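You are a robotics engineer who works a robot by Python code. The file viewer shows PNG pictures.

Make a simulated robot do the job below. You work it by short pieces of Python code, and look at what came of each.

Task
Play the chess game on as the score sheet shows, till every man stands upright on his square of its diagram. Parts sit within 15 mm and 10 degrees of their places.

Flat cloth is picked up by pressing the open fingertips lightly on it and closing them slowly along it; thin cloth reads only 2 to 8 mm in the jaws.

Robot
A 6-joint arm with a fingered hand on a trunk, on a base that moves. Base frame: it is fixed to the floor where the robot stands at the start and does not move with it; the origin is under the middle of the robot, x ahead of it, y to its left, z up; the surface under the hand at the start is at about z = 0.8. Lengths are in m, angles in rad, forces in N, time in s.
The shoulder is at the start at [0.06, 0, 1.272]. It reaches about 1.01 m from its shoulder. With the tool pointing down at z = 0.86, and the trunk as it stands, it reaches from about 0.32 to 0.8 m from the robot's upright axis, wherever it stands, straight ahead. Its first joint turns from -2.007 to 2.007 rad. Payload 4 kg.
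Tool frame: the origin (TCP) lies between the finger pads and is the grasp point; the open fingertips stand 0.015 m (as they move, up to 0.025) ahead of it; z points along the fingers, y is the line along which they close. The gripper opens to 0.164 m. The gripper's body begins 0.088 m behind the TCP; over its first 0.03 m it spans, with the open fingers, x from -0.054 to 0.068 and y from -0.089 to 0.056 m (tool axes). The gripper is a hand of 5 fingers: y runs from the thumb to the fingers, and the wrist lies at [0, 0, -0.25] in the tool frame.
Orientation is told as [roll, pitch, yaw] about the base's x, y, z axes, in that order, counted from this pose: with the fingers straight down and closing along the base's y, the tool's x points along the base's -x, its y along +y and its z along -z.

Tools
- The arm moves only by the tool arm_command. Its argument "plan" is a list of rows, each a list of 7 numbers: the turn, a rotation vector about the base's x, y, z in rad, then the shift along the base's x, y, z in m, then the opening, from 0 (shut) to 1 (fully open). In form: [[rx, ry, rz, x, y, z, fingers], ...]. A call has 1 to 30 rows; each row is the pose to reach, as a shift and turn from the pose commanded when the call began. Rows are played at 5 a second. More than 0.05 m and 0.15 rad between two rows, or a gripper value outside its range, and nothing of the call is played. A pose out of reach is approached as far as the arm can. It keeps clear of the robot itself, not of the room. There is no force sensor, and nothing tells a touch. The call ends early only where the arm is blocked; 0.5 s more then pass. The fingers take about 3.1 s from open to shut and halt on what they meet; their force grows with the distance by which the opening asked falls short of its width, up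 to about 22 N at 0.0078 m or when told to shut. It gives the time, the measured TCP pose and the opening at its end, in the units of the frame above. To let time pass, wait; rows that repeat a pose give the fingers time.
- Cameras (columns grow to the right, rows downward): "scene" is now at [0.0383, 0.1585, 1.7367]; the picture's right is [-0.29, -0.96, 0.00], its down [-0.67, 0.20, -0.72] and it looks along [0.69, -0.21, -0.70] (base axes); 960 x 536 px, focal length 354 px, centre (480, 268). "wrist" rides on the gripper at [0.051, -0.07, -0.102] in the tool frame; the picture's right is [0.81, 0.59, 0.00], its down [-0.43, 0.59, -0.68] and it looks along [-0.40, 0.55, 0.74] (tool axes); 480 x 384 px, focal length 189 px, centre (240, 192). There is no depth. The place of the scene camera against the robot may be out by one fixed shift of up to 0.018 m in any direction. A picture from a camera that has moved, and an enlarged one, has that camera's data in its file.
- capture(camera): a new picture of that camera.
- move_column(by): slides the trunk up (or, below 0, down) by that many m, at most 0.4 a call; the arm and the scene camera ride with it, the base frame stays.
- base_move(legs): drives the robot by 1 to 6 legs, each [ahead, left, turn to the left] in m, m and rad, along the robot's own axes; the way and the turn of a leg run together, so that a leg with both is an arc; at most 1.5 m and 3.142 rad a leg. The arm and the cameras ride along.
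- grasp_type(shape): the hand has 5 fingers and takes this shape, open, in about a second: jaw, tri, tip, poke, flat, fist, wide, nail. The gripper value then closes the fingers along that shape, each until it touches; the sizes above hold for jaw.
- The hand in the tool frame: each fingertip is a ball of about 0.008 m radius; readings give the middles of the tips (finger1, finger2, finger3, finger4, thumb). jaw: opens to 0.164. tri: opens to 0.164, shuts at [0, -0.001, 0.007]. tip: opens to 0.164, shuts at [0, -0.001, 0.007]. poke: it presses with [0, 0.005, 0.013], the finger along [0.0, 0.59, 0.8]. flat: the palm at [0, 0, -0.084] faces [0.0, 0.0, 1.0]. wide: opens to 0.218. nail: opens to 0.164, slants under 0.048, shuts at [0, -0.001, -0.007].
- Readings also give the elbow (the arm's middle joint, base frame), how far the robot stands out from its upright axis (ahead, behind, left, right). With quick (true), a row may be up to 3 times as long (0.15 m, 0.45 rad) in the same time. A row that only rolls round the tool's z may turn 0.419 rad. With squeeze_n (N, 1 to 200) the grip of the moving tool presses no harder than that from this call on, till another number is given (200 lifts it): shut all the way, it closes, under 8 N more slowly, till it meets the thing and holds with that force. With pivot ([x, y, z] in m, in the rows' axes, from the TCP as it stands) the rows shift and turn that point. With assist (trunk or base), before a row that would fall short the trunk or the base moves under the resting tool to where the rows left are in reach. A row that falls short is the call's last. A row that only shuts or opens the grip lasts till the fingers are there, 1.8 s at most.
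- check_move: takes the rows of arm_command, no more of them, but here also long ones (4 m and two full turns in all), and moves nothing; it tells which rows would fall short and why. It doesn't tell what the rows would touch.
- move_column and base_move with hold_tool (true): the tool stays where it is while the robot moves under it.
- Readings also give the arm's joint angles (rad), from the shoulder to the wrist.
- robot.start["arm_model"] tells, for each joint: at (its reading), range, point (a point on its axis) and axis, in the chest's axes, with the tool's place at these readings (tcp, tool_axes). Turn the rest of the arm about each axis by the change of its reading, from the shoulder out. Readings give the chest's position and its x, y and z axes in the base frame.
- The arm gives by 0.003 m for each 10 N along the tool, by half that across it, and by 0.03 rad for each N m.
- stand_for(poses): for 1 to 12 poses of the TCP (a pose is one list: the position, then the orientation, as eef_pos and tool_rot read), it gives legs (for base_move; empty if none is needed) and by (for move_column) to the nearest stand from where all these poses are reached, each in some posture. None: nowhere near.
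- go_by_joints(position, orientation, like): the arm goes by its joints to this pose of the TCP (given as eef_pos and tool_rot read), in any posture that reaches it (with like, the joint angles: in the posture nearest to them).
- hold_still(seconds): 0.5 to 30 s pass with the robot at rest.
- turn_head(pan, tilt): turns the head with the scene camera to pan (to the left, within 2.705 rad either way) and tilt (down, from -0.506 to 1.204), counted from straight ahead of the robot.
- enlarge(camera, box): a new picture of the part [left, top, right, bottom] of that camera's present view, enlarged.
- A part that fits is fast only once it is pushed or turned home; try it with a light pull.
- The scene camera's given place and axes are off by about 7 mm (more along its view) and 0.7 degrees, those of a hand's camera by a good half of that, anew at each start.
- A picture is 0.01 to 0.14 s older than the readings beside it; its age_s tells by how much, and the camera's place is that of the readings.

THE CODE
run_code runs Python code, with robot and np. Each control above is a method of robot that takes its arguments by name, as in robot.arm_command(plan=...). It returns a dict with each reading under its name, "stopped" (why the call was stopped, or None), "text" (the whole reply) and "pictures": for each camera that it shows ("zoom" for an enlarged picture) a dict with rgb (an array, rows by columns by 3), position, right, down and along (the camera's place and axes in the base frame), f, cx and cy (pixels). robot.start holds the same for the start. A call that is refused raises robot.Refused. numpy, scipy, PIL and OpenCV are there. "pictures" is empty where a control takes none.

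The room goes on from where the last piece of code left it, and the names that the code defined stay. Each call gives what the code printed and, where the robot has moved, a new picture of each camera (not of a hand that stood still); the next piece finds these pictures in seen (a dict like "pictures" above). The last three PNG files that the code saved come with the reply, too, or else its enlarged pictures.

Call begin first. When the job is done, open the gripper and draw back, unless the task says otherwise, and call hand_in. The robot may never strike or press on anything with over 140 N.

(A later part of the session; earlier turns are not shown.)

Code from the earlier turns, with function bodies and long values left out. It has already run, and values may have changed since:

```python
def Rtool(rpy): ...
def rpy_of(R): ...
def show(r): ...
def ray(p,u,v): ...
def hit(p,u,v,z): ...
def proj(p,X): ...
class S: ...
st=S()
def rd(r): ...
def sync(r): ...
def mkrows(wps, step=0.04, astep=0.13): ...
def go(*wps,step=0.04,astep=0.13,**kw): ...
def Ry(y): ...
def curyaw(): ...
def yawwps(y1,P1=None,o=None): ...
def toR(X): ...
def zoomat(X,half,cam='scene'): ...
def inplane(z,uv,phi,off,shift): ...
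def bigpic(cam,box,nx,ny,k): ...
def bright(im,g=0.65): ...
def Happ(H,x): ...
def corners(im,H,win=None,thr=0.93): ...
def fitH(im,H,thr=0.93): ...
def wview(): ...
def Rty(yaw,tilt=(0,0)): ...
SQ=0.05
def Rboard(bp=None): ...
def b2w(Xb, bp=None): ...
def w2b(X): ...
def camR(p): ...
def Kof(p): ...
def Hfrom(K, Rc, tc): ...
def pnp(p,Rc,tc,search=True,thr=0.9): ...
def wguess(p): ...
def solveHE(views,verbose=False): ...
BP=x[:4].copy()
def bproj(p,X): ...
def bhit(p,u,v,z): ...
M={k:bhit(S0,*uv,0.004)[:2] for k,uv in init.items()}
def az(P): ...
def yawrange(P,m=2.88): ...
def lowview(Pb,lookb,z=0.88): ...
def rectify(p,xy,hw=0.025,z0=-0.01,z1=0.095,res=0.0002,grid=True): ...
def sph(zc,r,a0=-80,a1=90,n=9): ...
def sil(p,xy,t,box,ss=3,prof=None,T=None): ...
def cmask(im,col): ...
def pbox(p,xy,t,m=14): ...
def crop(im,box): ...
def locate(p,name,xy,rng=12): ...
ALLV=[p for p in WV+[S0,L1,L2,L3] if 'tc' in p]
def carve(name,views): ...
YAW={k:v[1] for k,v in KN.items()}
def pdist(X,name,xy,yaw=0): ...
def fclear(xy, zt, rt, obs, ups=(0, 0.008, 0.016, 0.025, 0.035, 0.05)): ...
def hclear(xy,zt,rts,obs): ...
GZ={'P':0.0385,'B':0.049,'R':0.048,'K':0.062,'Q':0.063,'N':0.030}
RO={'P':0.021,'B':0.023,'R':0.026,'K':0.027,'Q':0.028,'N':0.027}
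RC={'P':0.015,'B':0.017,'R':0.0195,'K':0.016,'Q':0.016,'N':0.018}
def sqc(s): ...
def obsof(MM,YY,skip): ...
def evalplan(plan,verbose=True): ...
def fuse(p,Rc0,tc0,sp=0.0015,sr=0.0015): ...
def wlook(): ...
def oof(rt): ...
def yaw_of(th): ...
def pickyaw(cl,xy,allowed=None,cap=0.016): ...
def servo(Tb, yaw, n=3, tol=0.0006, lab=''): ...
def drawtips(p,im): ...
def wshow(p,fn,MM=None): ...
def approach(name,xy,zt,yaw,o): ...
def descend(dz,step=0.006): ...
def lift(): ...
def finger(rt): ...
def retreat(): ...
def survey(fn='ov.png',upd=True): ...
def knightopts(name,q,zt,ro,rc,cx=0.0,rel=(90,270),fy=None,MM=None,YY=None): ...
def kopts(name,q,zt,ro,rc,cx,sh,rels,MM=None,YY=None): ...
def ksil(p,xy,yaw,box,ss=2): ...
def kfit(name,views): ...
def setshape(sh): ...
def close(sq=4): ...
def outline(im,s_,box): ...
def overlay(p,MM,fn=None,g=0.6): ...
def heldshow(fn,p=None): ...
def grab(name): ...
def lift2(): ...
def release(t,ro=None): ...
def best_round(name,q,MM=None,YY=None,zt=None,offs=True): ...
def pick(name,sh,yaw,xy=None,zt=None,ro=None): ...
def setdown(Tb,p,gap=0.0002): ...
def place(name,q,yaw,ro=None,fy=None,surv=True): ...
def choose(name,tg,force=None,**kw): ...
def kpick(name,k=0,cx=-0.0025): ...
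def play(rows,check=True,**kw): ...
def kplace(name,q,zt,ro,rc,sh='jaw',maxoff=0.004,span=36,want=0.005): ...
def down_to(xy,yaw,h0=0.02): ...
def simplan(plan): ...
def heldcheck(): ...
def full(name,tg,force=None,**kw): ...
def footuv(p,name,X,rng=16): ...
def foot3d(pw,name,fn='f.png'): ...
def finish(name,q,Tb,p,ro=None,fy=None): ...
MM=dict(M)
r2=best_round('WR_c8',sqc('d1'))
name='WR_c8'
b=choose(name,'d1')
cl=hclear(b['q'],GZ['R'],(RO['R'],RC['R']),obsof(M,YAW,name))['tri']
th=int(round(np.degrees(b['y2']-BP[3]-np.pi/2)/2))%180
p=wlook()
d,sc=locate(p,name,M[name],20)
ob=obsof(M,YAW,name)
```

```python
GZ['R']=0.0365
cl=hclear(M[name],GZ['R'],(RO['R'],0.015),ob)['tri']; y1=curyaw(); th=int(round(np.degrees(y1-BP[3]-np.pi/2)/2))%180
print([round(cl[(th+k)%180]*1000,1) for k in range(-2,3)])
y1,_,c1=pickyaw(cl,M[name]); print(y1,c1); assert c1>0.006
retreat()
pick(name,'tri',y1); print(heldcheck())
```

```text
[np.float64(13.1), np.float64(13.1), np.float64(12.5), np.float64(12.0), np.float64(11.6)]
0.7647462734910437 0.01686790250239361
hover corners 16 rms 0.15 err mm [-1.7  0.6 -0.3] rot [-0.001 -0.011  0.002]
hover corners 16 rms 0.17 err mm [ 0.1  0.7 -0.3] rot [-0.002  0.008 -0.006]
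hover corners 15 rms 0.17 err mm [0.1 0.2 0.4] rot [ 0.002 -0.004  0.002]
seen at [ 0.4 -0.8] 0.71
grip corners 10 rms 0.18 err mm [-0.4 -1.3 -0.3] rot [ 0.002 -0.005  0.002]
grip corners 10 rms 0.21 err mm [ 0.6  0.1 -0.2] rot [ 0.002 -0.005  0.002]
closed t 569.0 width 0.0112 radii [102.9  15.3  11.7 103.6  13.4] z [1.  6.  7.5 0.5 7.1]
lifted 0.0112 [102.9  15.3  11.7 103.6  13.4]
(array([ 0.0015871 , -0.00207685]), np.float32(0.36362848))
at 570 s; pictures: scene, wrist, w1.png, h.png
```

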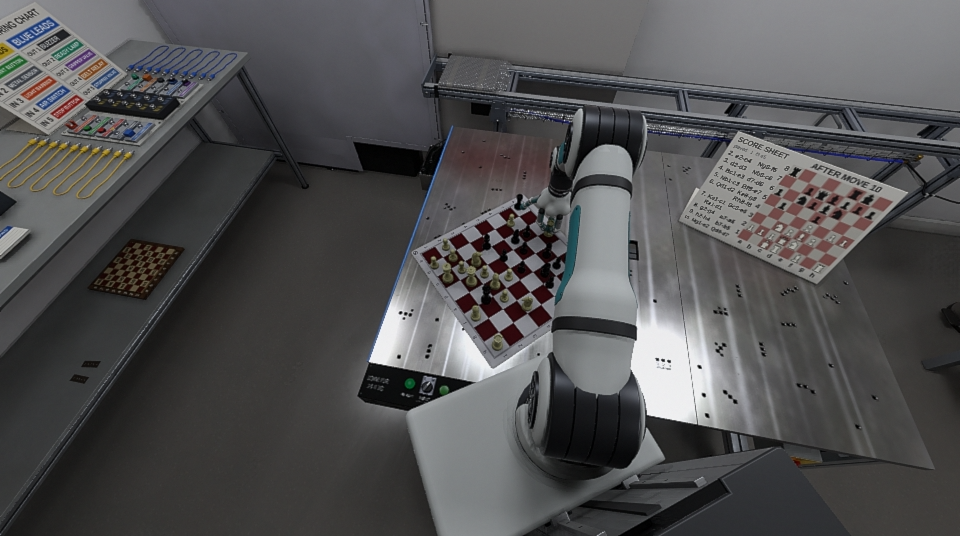

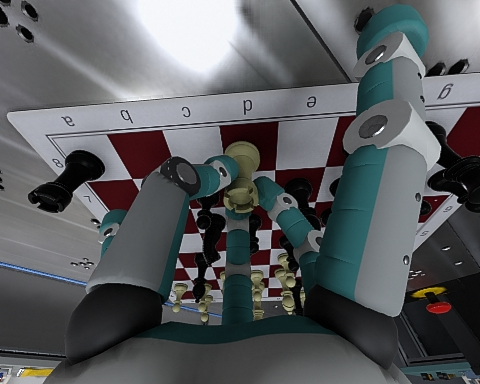

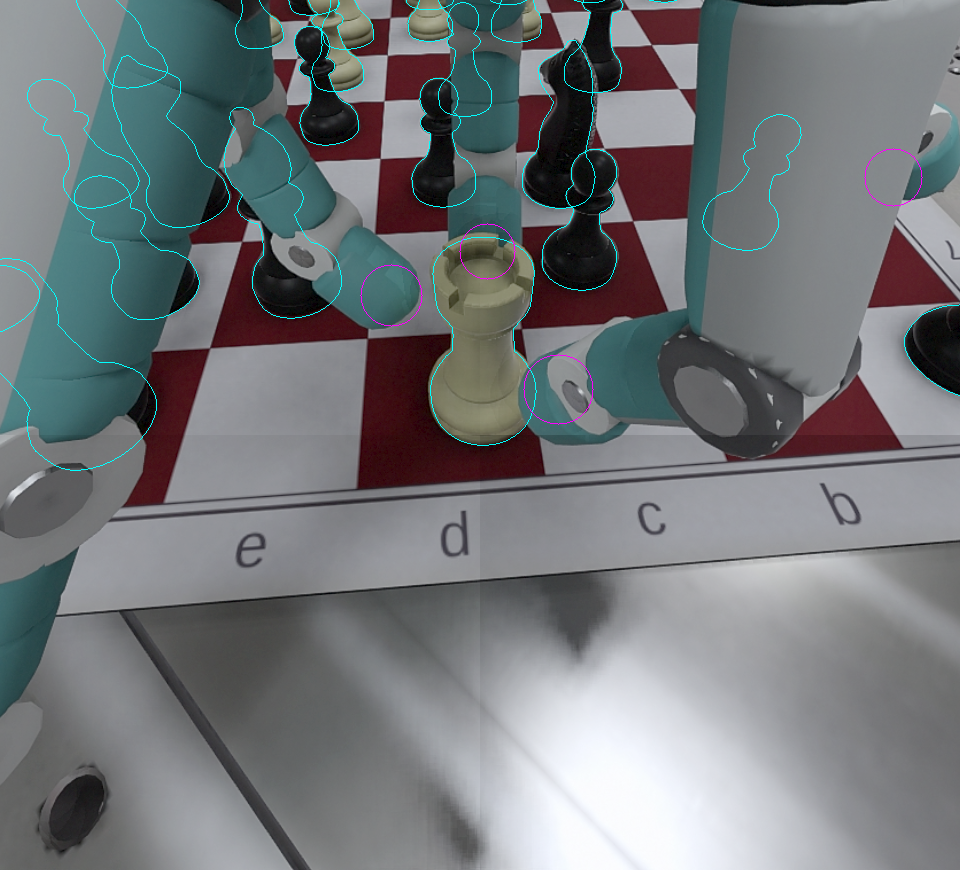

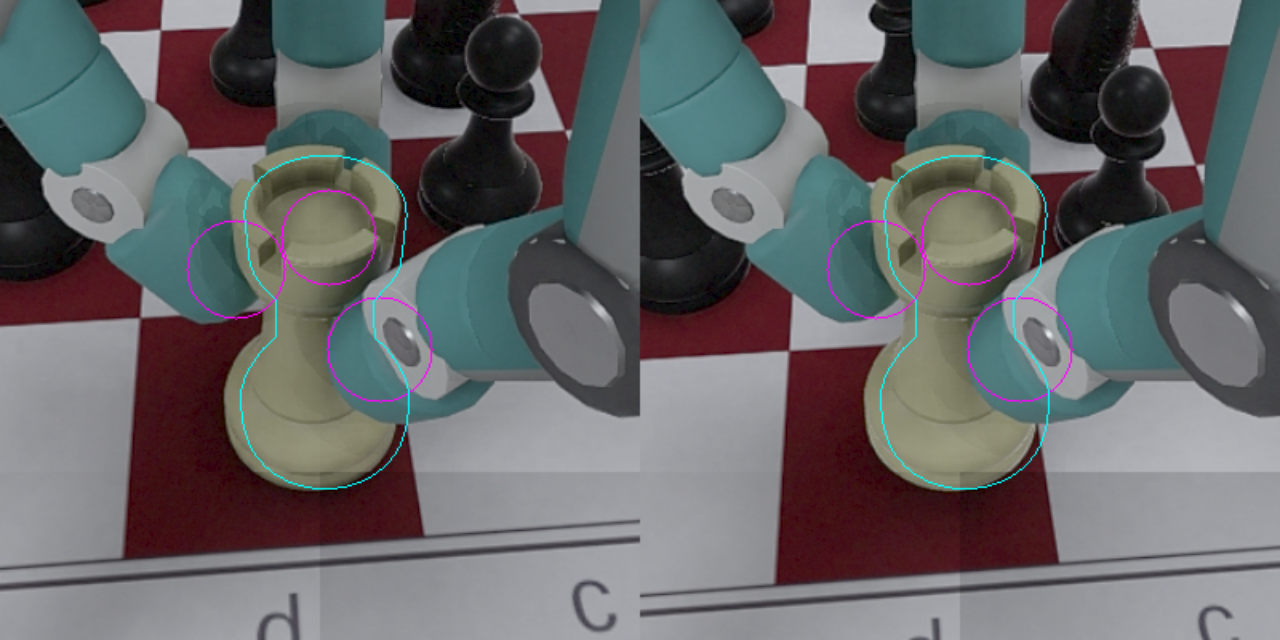

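```python
for zt in (0.0365,0.033):
    row=[]
    for dd in [(0,-0.004),(0.002,-0.005),(0,-0.006),(0,-0.007)]:
        c_=hclear(sqc('d1')+dd,zt,(0.026,0.013),ob)['tri']; c_=np.min([np.roll(c_,k) for k in (-1,0,1)],0); row.append((round(c_.max()*1000,1),int(c_.argmax()*2)))
    print(zt,row)
q=sqc('d1')+[0,-0.006]; lo,hi=yawrange(b2w([*q,0])); yaw=(yaw_of(270)-lo)%(2*np.pi)+lo; print(yaw,lo,hi)
lift2(); h=st.held; h['off'][:2]=0
Tb,p=down_to(q,yaw,h0=0.06); dx=foot3d(p,name); wshow(p,'w1.png')
```

```text
0.0365 [(np.float64(5.1), 270), (np.float64(6.0), 272), (np.float64(6.8), 270), (np.float64(7.3), 270)]
0.033 [(np.float64(4.4), 270), (np.float64(5.9), 272), (np.float64(6.3), 270), (np.float64(7.2), 270)]
-2.9353517407369347 -4.4004793628233205 1.359520637176679
radii [102.9  16.7  12.  103.6  12.8]
over corners 6 rms 0.29 err mm [-0.2  0.7 -1.2] rot [ 0.004 -0.002 -0.005]
over corners 6 rms 0.29 err mm [-1.1  0.3  0.1] rot [ 0.005 -0.    -0.005]
over corners 6 rms 0.37 err mm [-0.3  0.1 -0.4] rot [ 0.004 -0.002 -0.005]
foot off mm [-2.9  0.4  2.8] res [ 0.1  0.1 -0.1  0.2] scores 0.6 0.29 9
at 583 s; pictures: scene, wrist, f.png, w1.png
```

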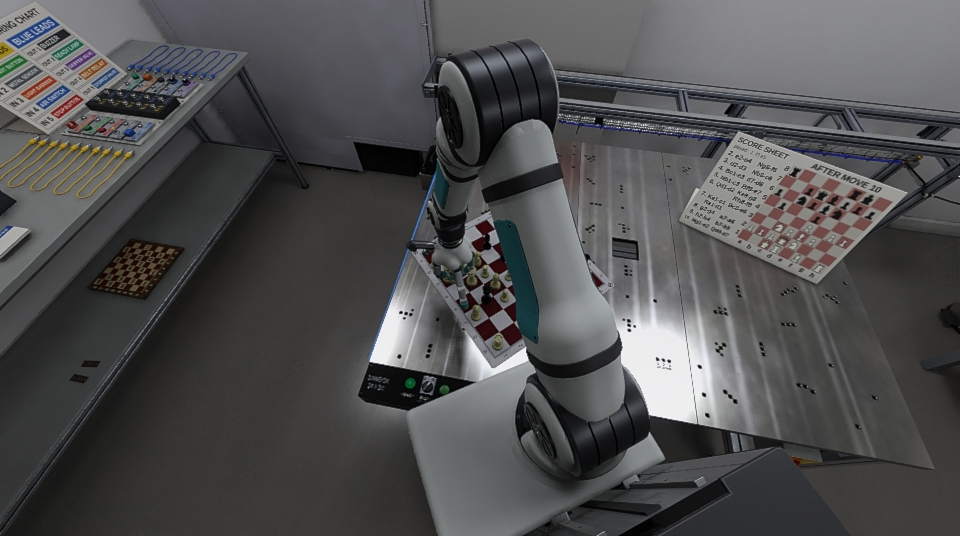

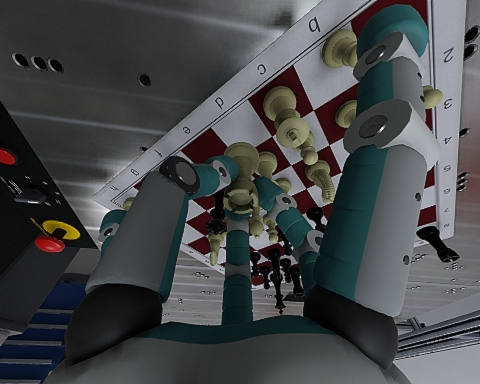

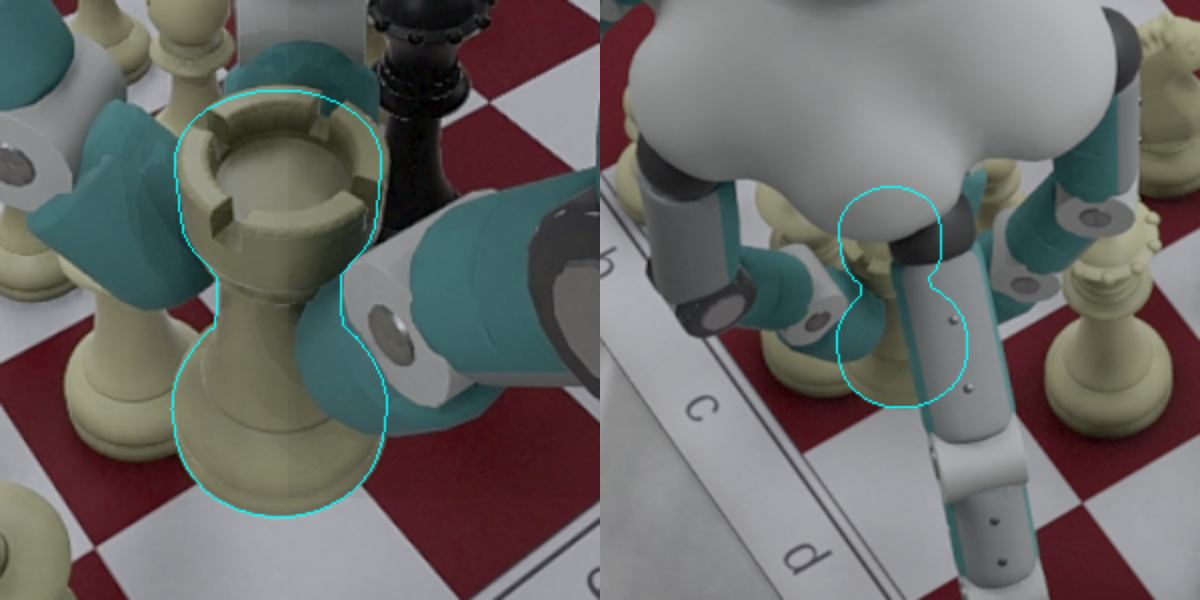

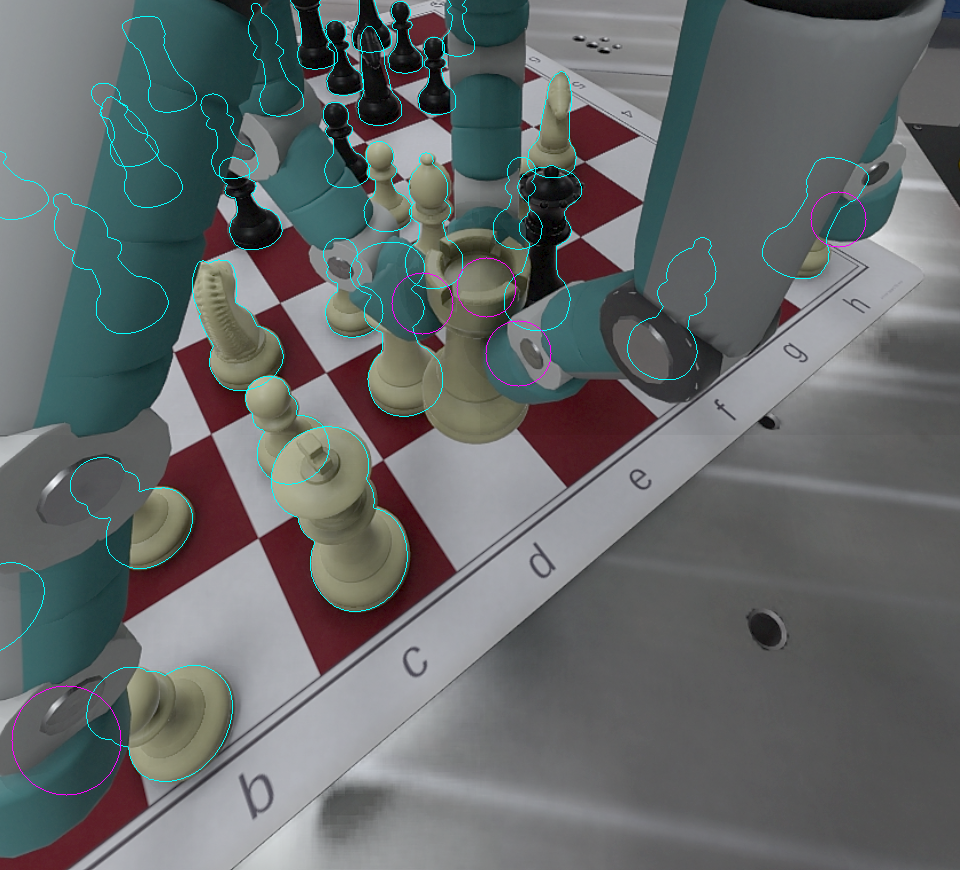

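```python
Tb=Tb-[0,0,0.0025]
go((st.P-[0,0,0.04],None,None,0.008),(None,None,None))
p=servo(Tb+[0,0,0.0225],yaw,lab='over',n=2,tol=0.0008)
finish(name,q+[-0.0029,0.0004],Tb,p)
```

```text
over corners 5 rms 0.05 err mm [-0.6 -0.4  0.8] rot [ 0.004 -0.003 -0.002]
down [ 0.3 -0.1  0.6] 0.0127 5
open 0.0357
stands at [0.3 1. ] 0.6
survey 30 0.28 ['WR_c8 [-0.3  0.9] sc 0.78', 'BN_d3 [-0.1 -0.5] sc 0.48']
at 594 s; pictures: scene, wrist, w2.png, ov.png
```

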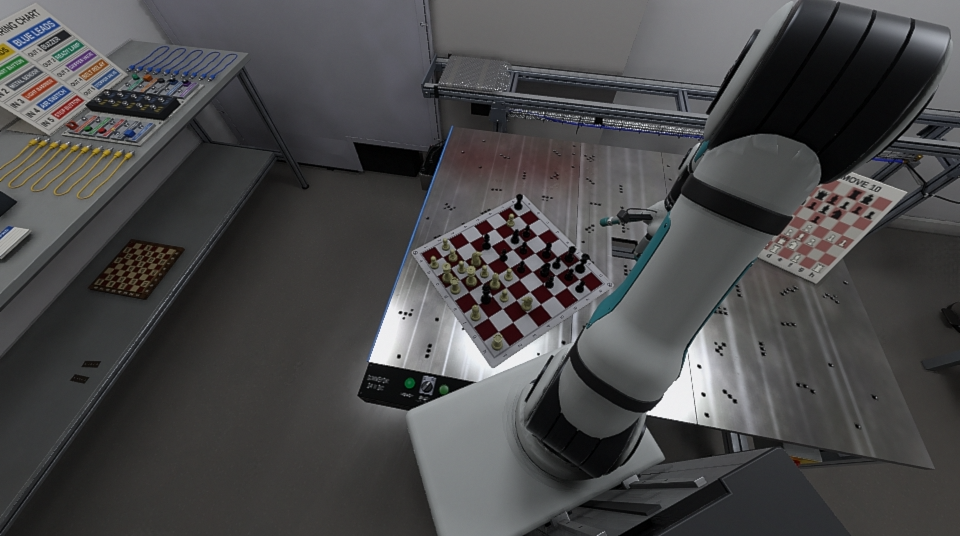

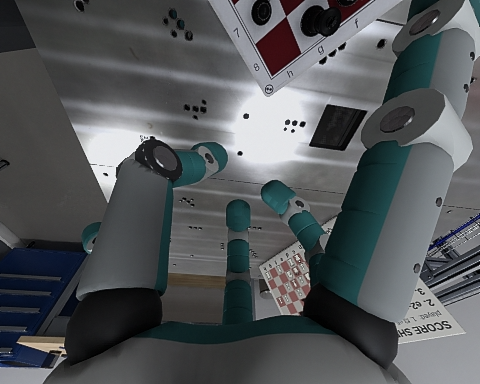

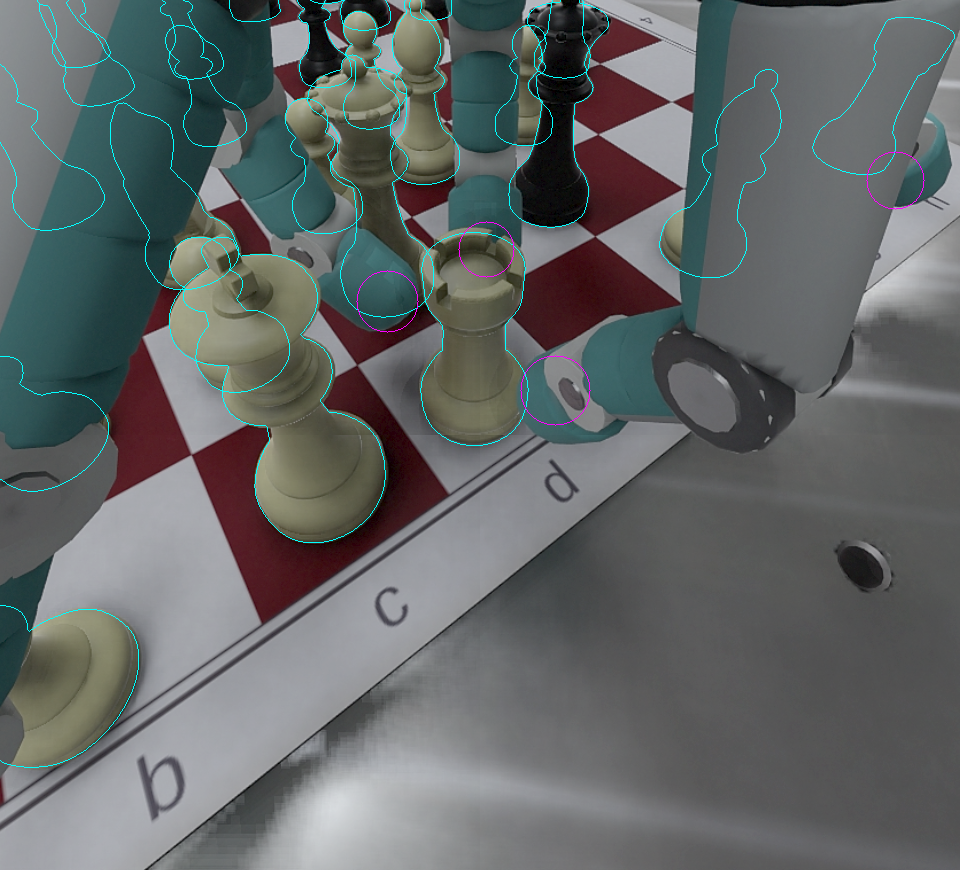

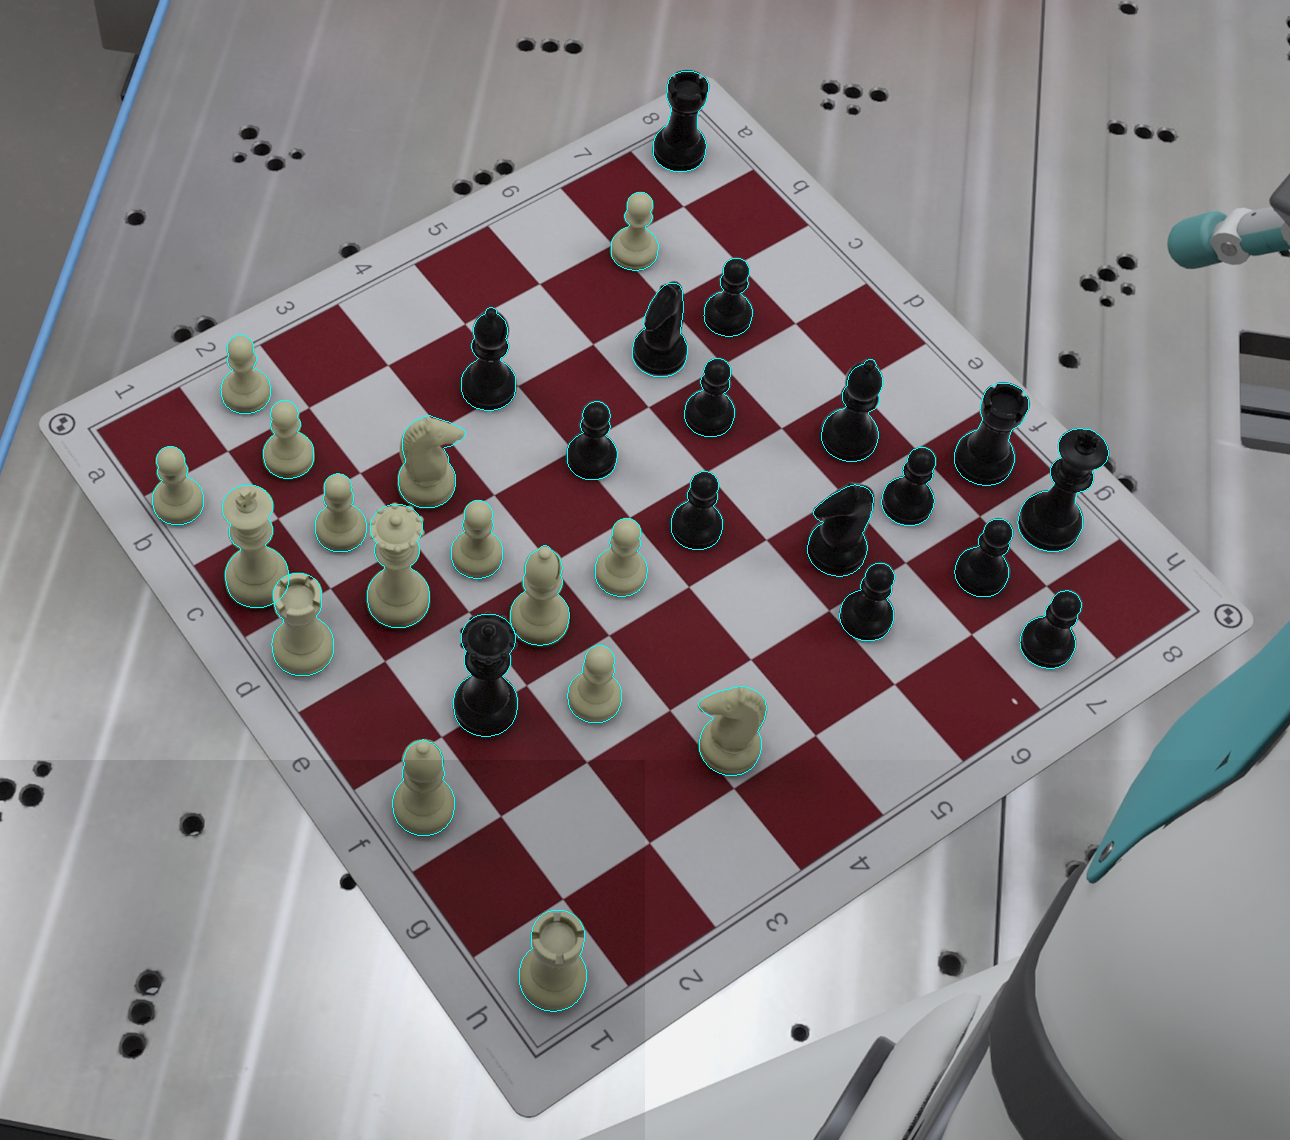

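```python
simplan([('BB_b4','e6'),('WN_g4',(7.2,1.9)),('WP_b1','g4'),('BP_g6','a6'),('WP_b7','h4'),('BP_h8','b5'),('BQ',(3.3,3.9)),('WN_g4','e2'),('BQ','d7')])
print()
simplan([('BP_g6',(7.5,5.0)),('BB_b4','e6'),('WN_g4',(7.2,1.9)),('WP_b1','g4'),('BP_g6','a6')])
```

```text
BB_b4 e6 {'jaw': (26.2, 6.7), 'tri': (18.0, 11.1)}
WN_g4 jaw z 0.044 rel 180 pick [29, 27, 24, 23, 22] place [17, 20, 23, 23, 20, 17, 15, 13, 12, 12, 13, 15, 17]
WP_b1 g4 {'jaw': (13.4, 30.0), 'tri': (16.1, 26.1)}
BP_g6 a6 {'jaw': (2.0, 12.0), 'tri': (3.3, 23.9)}
WP_b7 h4 {'jaw': (12.0, 13.9), 'tri': (17.2, 22.8)}
BP_h8 b5 {'jaw': (19.7, 22.4), 'tri': (18.4, 17.3)}
BQ (3.3, 3.9) {'jaw': (8.8, 24.0), 'tri': (16.5, 26.4)}
WN_g4 jaw z 0.044 rel 180 pick [20, 17, 15, 13, 12] place [-8, -10, -10, -10, -10, -9, -6, -2, 3, 4, 0, -4, -8]
BQ d7 {'jaw': (24.0, 10.0), 'tri': (26.4, 9.8)}

BP_g6 (7.5, 5.0) {'jaw': (2.0, 30.0), 'tri': (13.8, 29.0)}
BB_b4 e6 {'jaw': (26.2, 6.7), 'tri': (18.0, 11.1)}
WN_g4 jaw z 0.044 rel 180 pick [29, 27, 24, 23, 22] place [17, 20, 23, 23, 20, 17, 15, 13, 12, 12, 13, 15, 17]
WP_b1 g4 {'jaw': (13.4, 30.0), 'tri': (16.1, 13.1)}
BP_g6 a6 {'jaw': (30.0, 12.0), 'tri': (29.0, 23.9)}
at 594 s; pictures: none, as the robot has not moved
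```

```python
def full(name,tg,force=None,**kw):
    b=choose(name,tg,force,**kw); assert min(b['c1'],b['c2'])>0.003
    pick(name,b['sh'],b['y1'],zt=b['zt'])
    d,sc=heldcheck(); print('in hand',(d*1000).round(1),round(float(sc),2))
    rr=np.linalg.norm(np.array(st.r['fingertips'])[[1,2,4],:2],axis=1)
    if np.linalg.norm(d)>0.0035 or rr.mean()<0.0115: st.b=b; raise RuntimeError('look at the grip')
    place(name,b['q'],b['y2'])
full('BP_g6',(7.45,4.95))
```

```text
BP_g6 (7.45, 4.95) tri clear 13.8 29.6 off [0. 0.]
hover corners 7 rms 0.26 err mm [-1.5  1.1 -0.6] rot [ 0.006  0.002 -0.005]
hover corners 7 rms 0.52 err mm [0.2 0.2 0.4] rot [ 0.007  0.001 -0.005]
seen at [-0.1  0.2] 0.67
grip corners 7 rms 0.25 err mm [-0.  -0.6  0. ] rot [ 0.006  0.002 -0.005]
closed t 602.1 width 0.0087 radii [101.7  13.9  11.9 102.3  13.3] z [1.1 6.8 6.5 0.2 7.6]
lifted 0.0087 [101.7  13.9  11.9 102.3  13.3]
in hand [-0.8  0.4] 0.41
radii [101.7  13.9  12.  102.3  13.3]
over corners 6 rms 0.21 err mm [-1.7 -0.  -0.8] rot [ 0.003  0.004 -0.004]
over corners 6 rms 0.19 err mm [ 0.2  0.8 -0.1] rot [ 0.004  0.003 -0.003]
over corners 6 rms 0.22 err mm [-0.5  0.2 -0.2] rot [ 0.003  0.005 -0.003]
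down [-0.8 -0.1 -0. ] 0.0081 5
open 0.0253
stands at [-2.2 -0.8] 0.41
survey 31 0.3 ['BP_g6 [-2.  -1.2] sc 0.76']
at 617 s; pictures: scene, wrist, h.png, w2.png, ov.png
```

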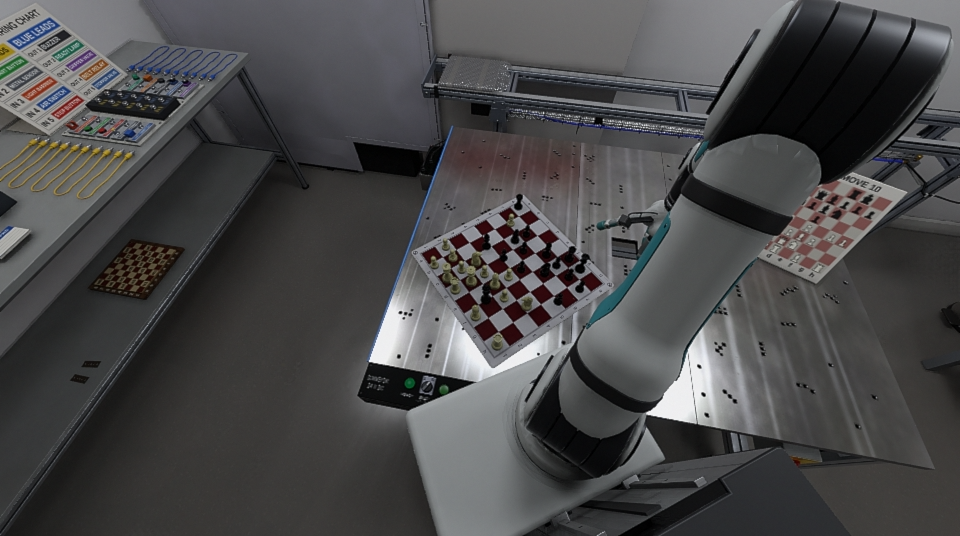

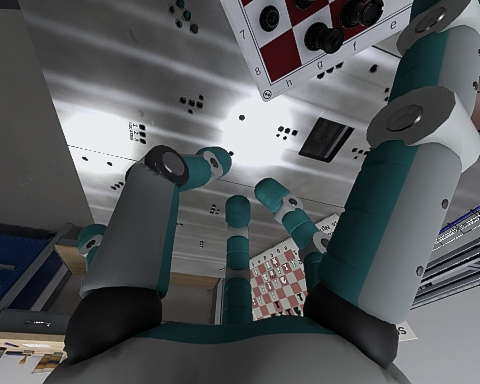

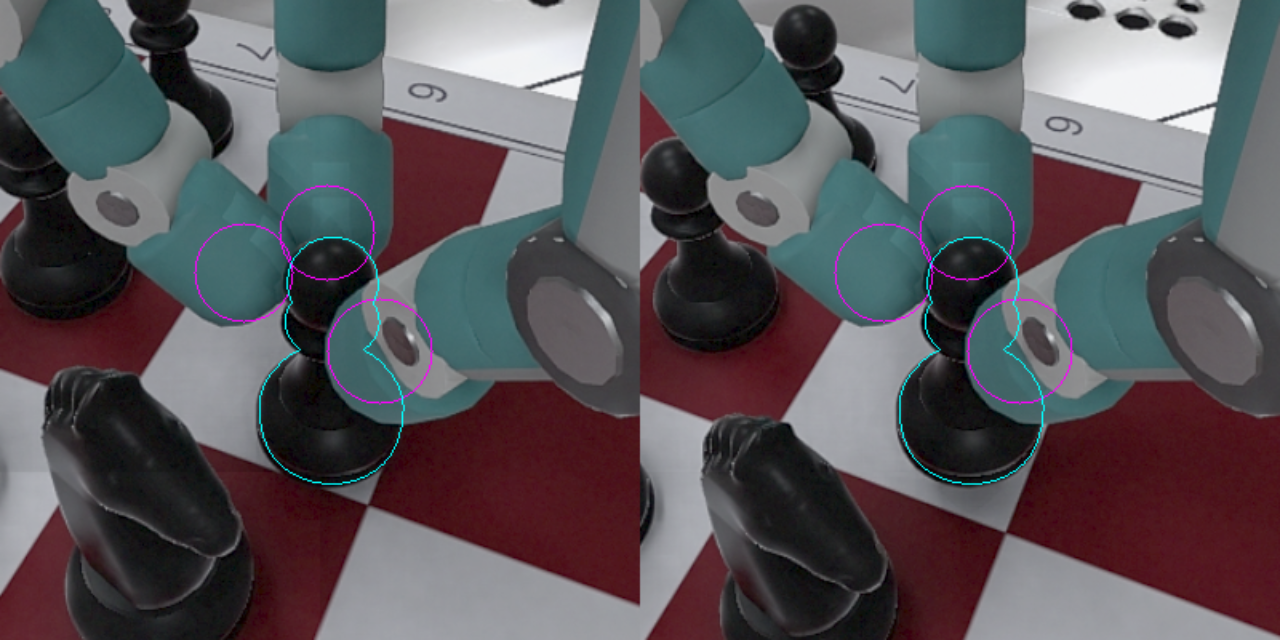

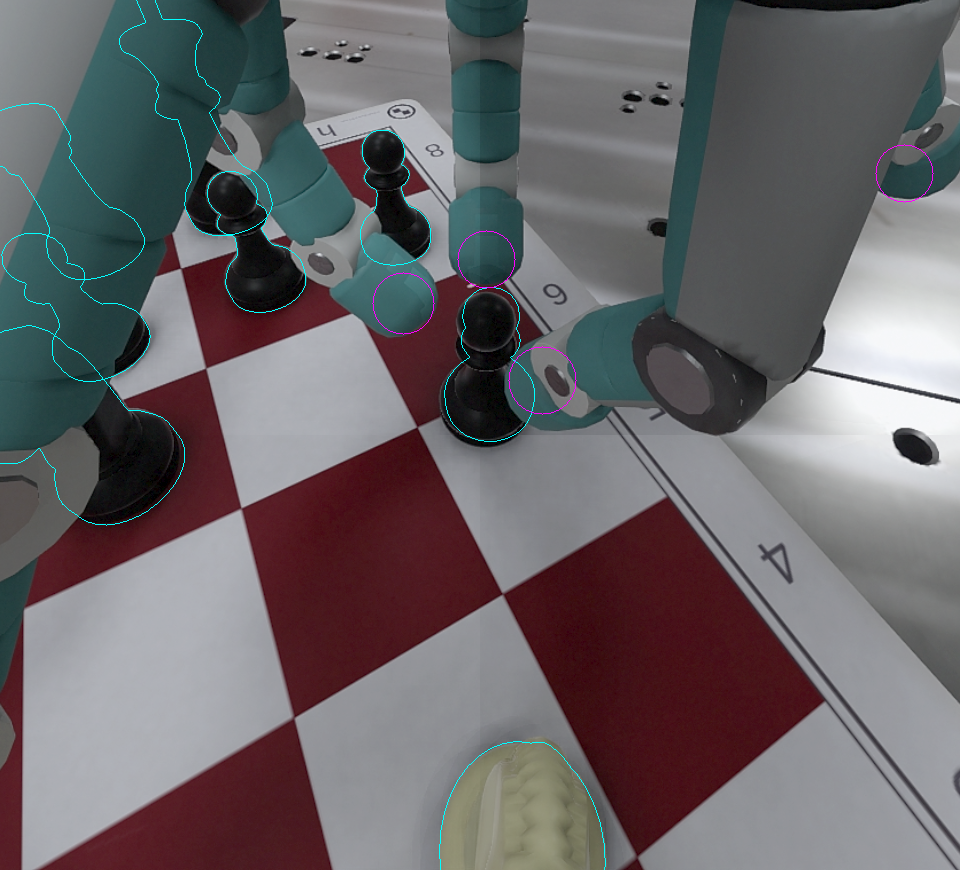

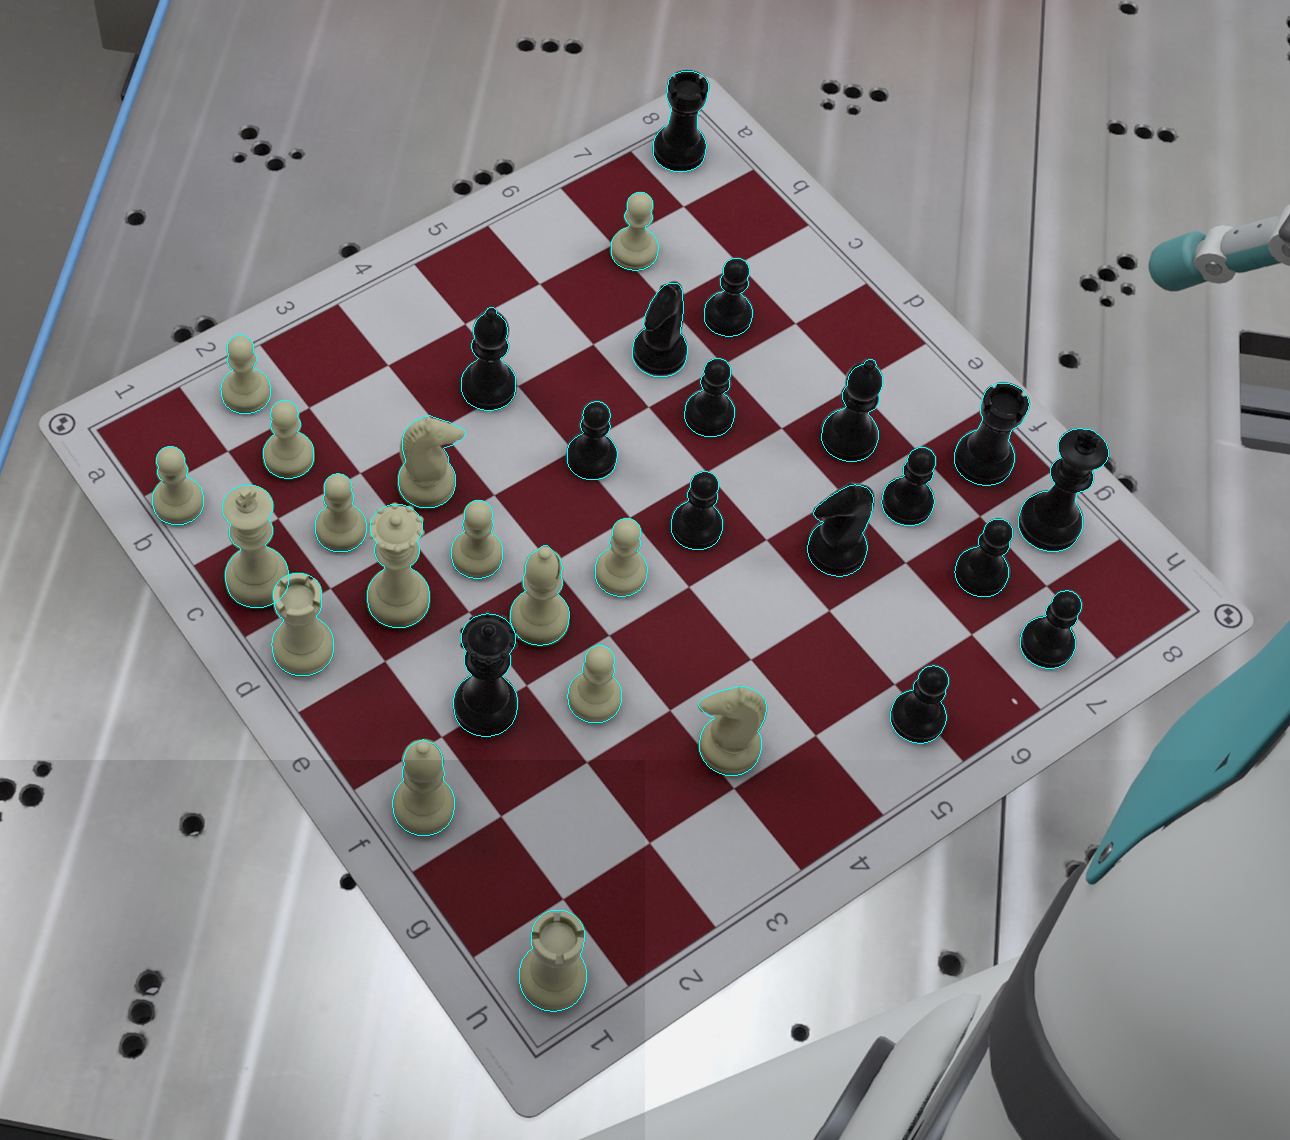

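```python
full('BB_b4','e6')
```

```text
BB_b4 e6 tri clear 18.0 11.1 off [0. 0.]
hover corners 11 rms 0.21 err mm [-2.4 -0.2 -0.5] rot [-0.002 -0.008 -0.001]
hover corners 11 rms 0.20 err mm [0.6 0.6 0.3] rot [ 0.002 -0.    -0.001]
hover corners 11 rms 0.22 err mm [-0.5 -0.2 -0.3] rot [ 0.002 -0.    -0.001]
seen at [ 0.4 -0.1] 0.57
grip corners 9 rms 0.22 err mm [-0.4  0.3 -0.6] rot [ 0.002  0.    -0.001]
grip corners 9 rms 0.21 err mm [-0.1 -0.3  0.3] rot [ 0.002 -0.001 -0.001]
closed t 631.5 width 0.014 radii [102.8  16.8  15.8 102.6  13.4] z [-0.3  5.8  7.7  0.6  7. ]
lifted 0.014 [102.8  16.8  15.8 102.6  13.4]
in hand [ 0.9 -0.8] 0.32
radii [102.8  16.8  16.3 102.6  14.9]
over corners 16 rms 0.18 err mm [-2.5  1.1 -0.7] rot [-0.    -0.006 -0.006]
over corners 16 rms 0.18 err mm [-0.2 -0.6  0.3] rot [0.002 0.    0.003]
down [-0.4  0.9  0.4] 0.0158 14
open 0.0297
stands at [-0.4  1.2] 0.5
survey 32 0.29 ['BB_b4 [-0.7  1.4] sc 0.77']
at 655 s; pictures: scene, wrist, h.png, w2.png, ov.png
```

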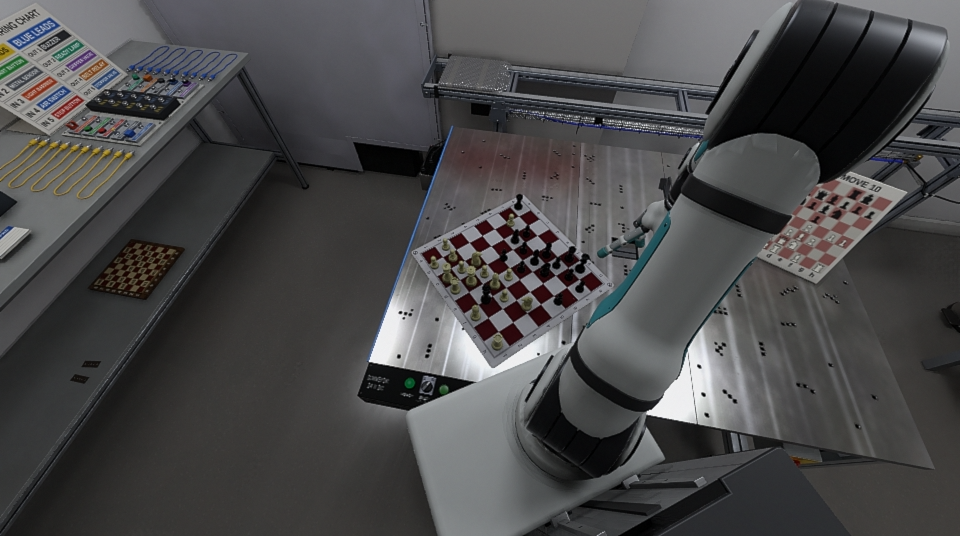

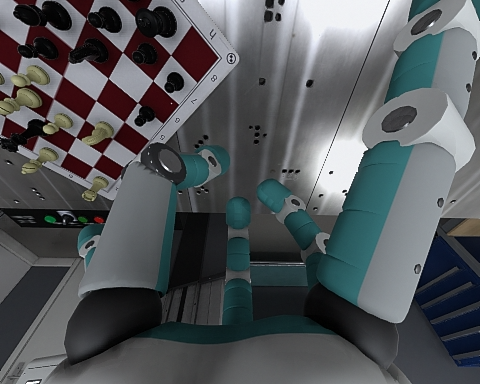

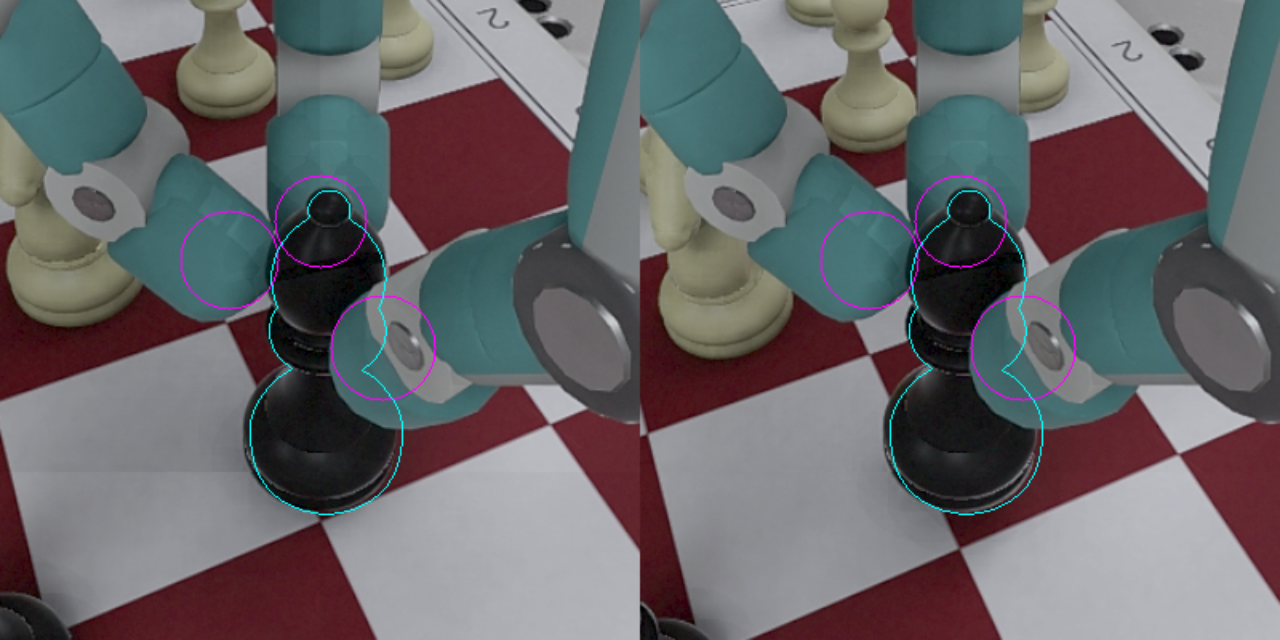

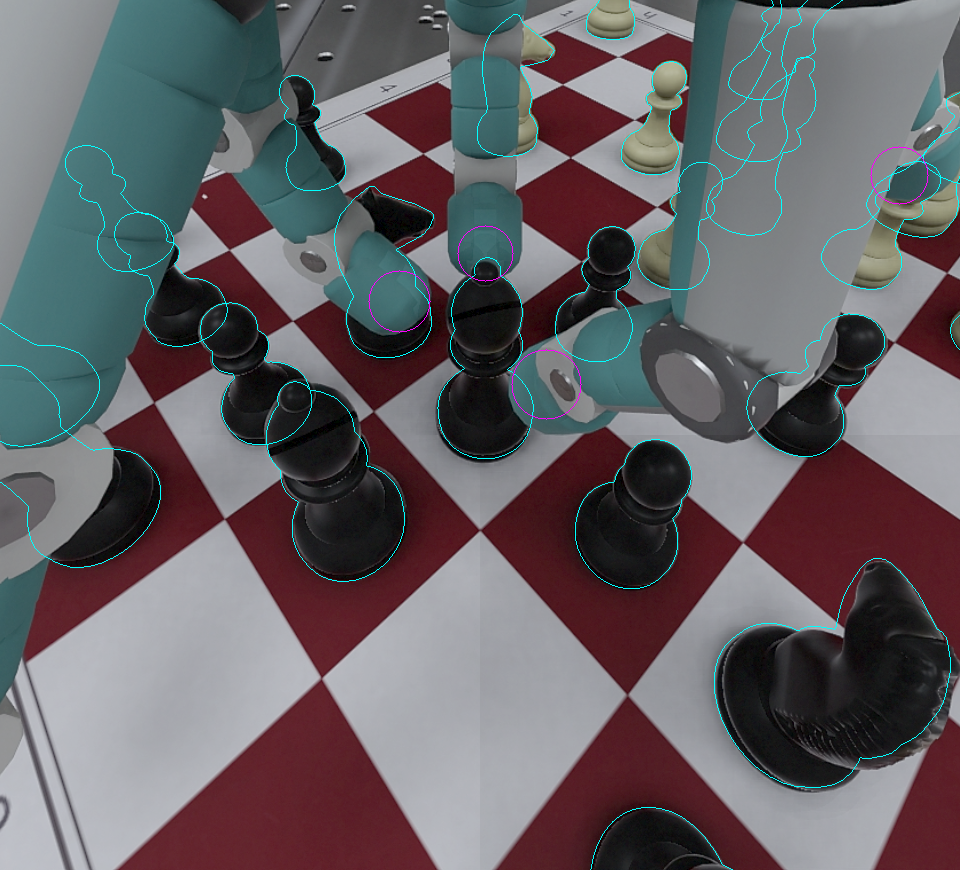

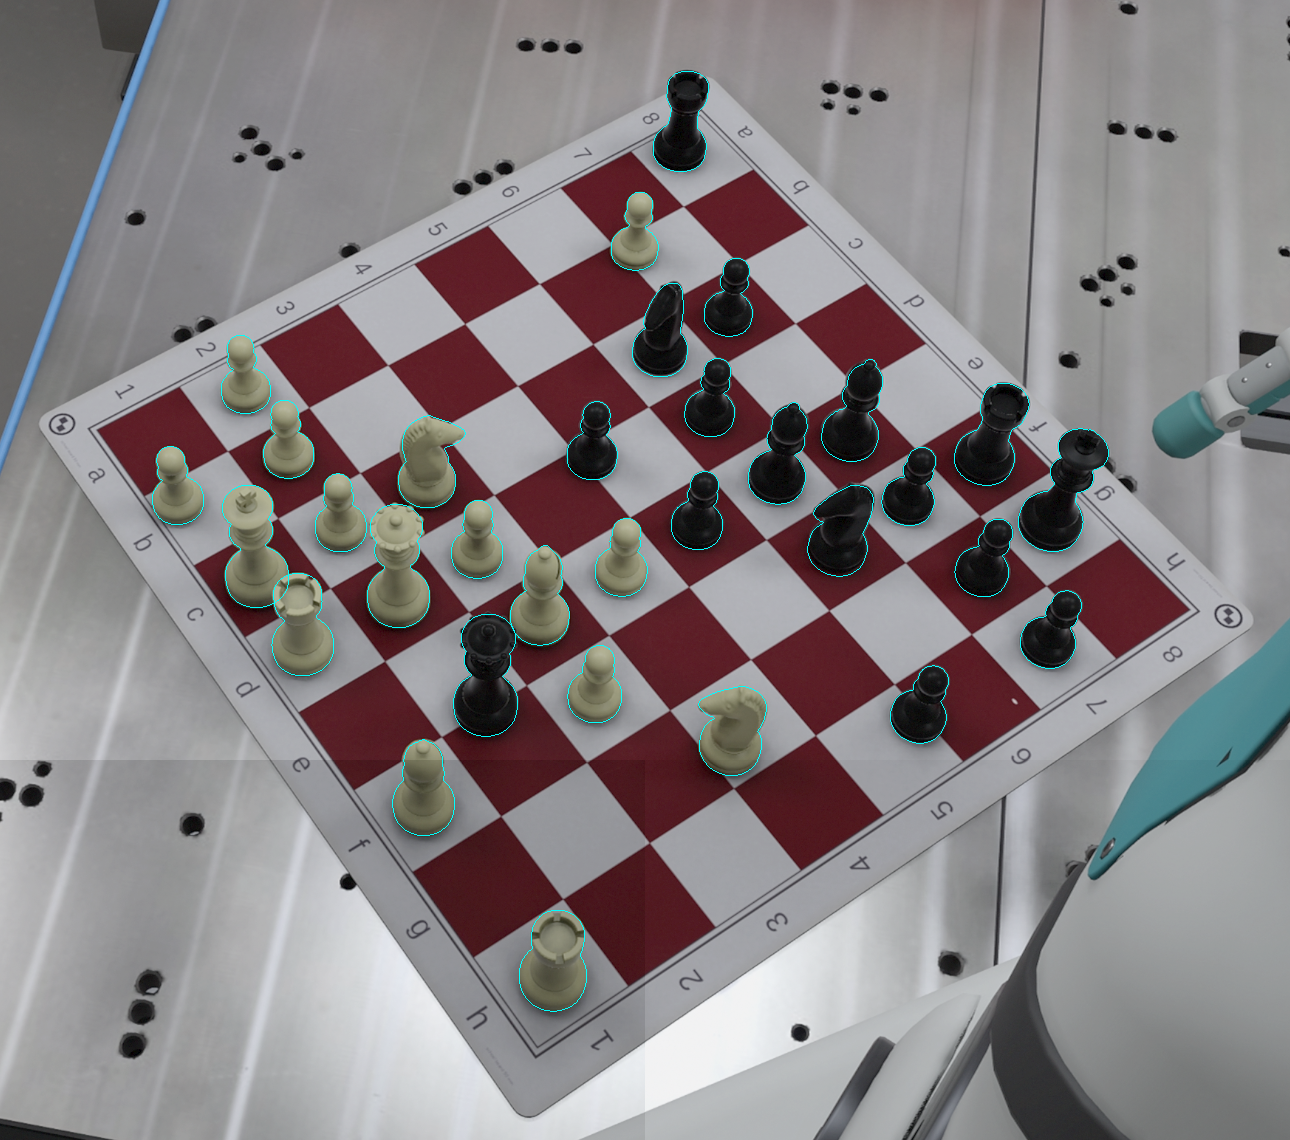

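```python
M['WN_g4'],YAW['WN_g4']=kfit('WN_g4',ALLV+[st.s])
name='WN_g4'; kpick(name); d,sc=heldcheck(); print('in hand',(d*1000).round(1),round(float(sc),2))
assert np.linalg.norm(d)<0.0035 and st.r['grip_width']>0.013
q,yaw,fy=kplace(name,np.array([0.8,3.1])*SQ,GZ['N'],0.026,0.012,want=0.012)
place(name,q,yaw,ro=0.026,fy=fy)
```

```text
WN_g4 10 [-0. -0.] -126.0 -> -126.0
yaw -0.4225859681094555 -4.875069212498955 0.8849307875010441 clear 0.021168157508100006
hover corners 11 rms 0.21 err mm [-2.3  1.1 -0. ] rot [-0.001  0.001 -0.   ]
hover corners 12 rms 0.14 err mm [ 0.   0.3 -0.4] rot [-0.001  0.    -0.   ]
seen at [-0.2 -0.3] 0.94
grip corners 7 rms 0.18 err mm [ 0.3 -0.7 -1.5] rot [-0.001  0.     0.   ]
grip corners 7 rms 0.19 err mm [ 0.3 -0.2  0.1] rot [-0.001  0.001 -0.   ]
closed t 671.2 width 0.0158 radii [12.5 17.7 16.9 11.7 17.8] z [7.7 6.4 6.6 5.5 6.9]
lifted 0.0159 [11.7 17.7 16.9 11.7 17.8]
in hand [0.4 1.4] 0.7
knight place: clear 25.2 dyaw 0 off [0 0]
radii [11.7 17.3 16.  12.6 17.8]
over corners 9 rms 0.10 err mm [-1.8  1.  -0.9] rot [ 0.002  0.004 -0.004]
over corners 9 rms 0.13 err mm [0.3 0.3 0.6] rot [ 0.002  0.005 -0.004]
down [-0.5  0.1  0.8] 0.016 9
down [-0.   0.  -0.1]
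open 0.037
stands at [ 0.6 -0.9] 0.49
survey 32 0.29 ['WN_g4 [-0.4 -0.6] sc 0.96']
at 692 s; pictures: scene, wrist, h.png, w2.png, ov.png
```

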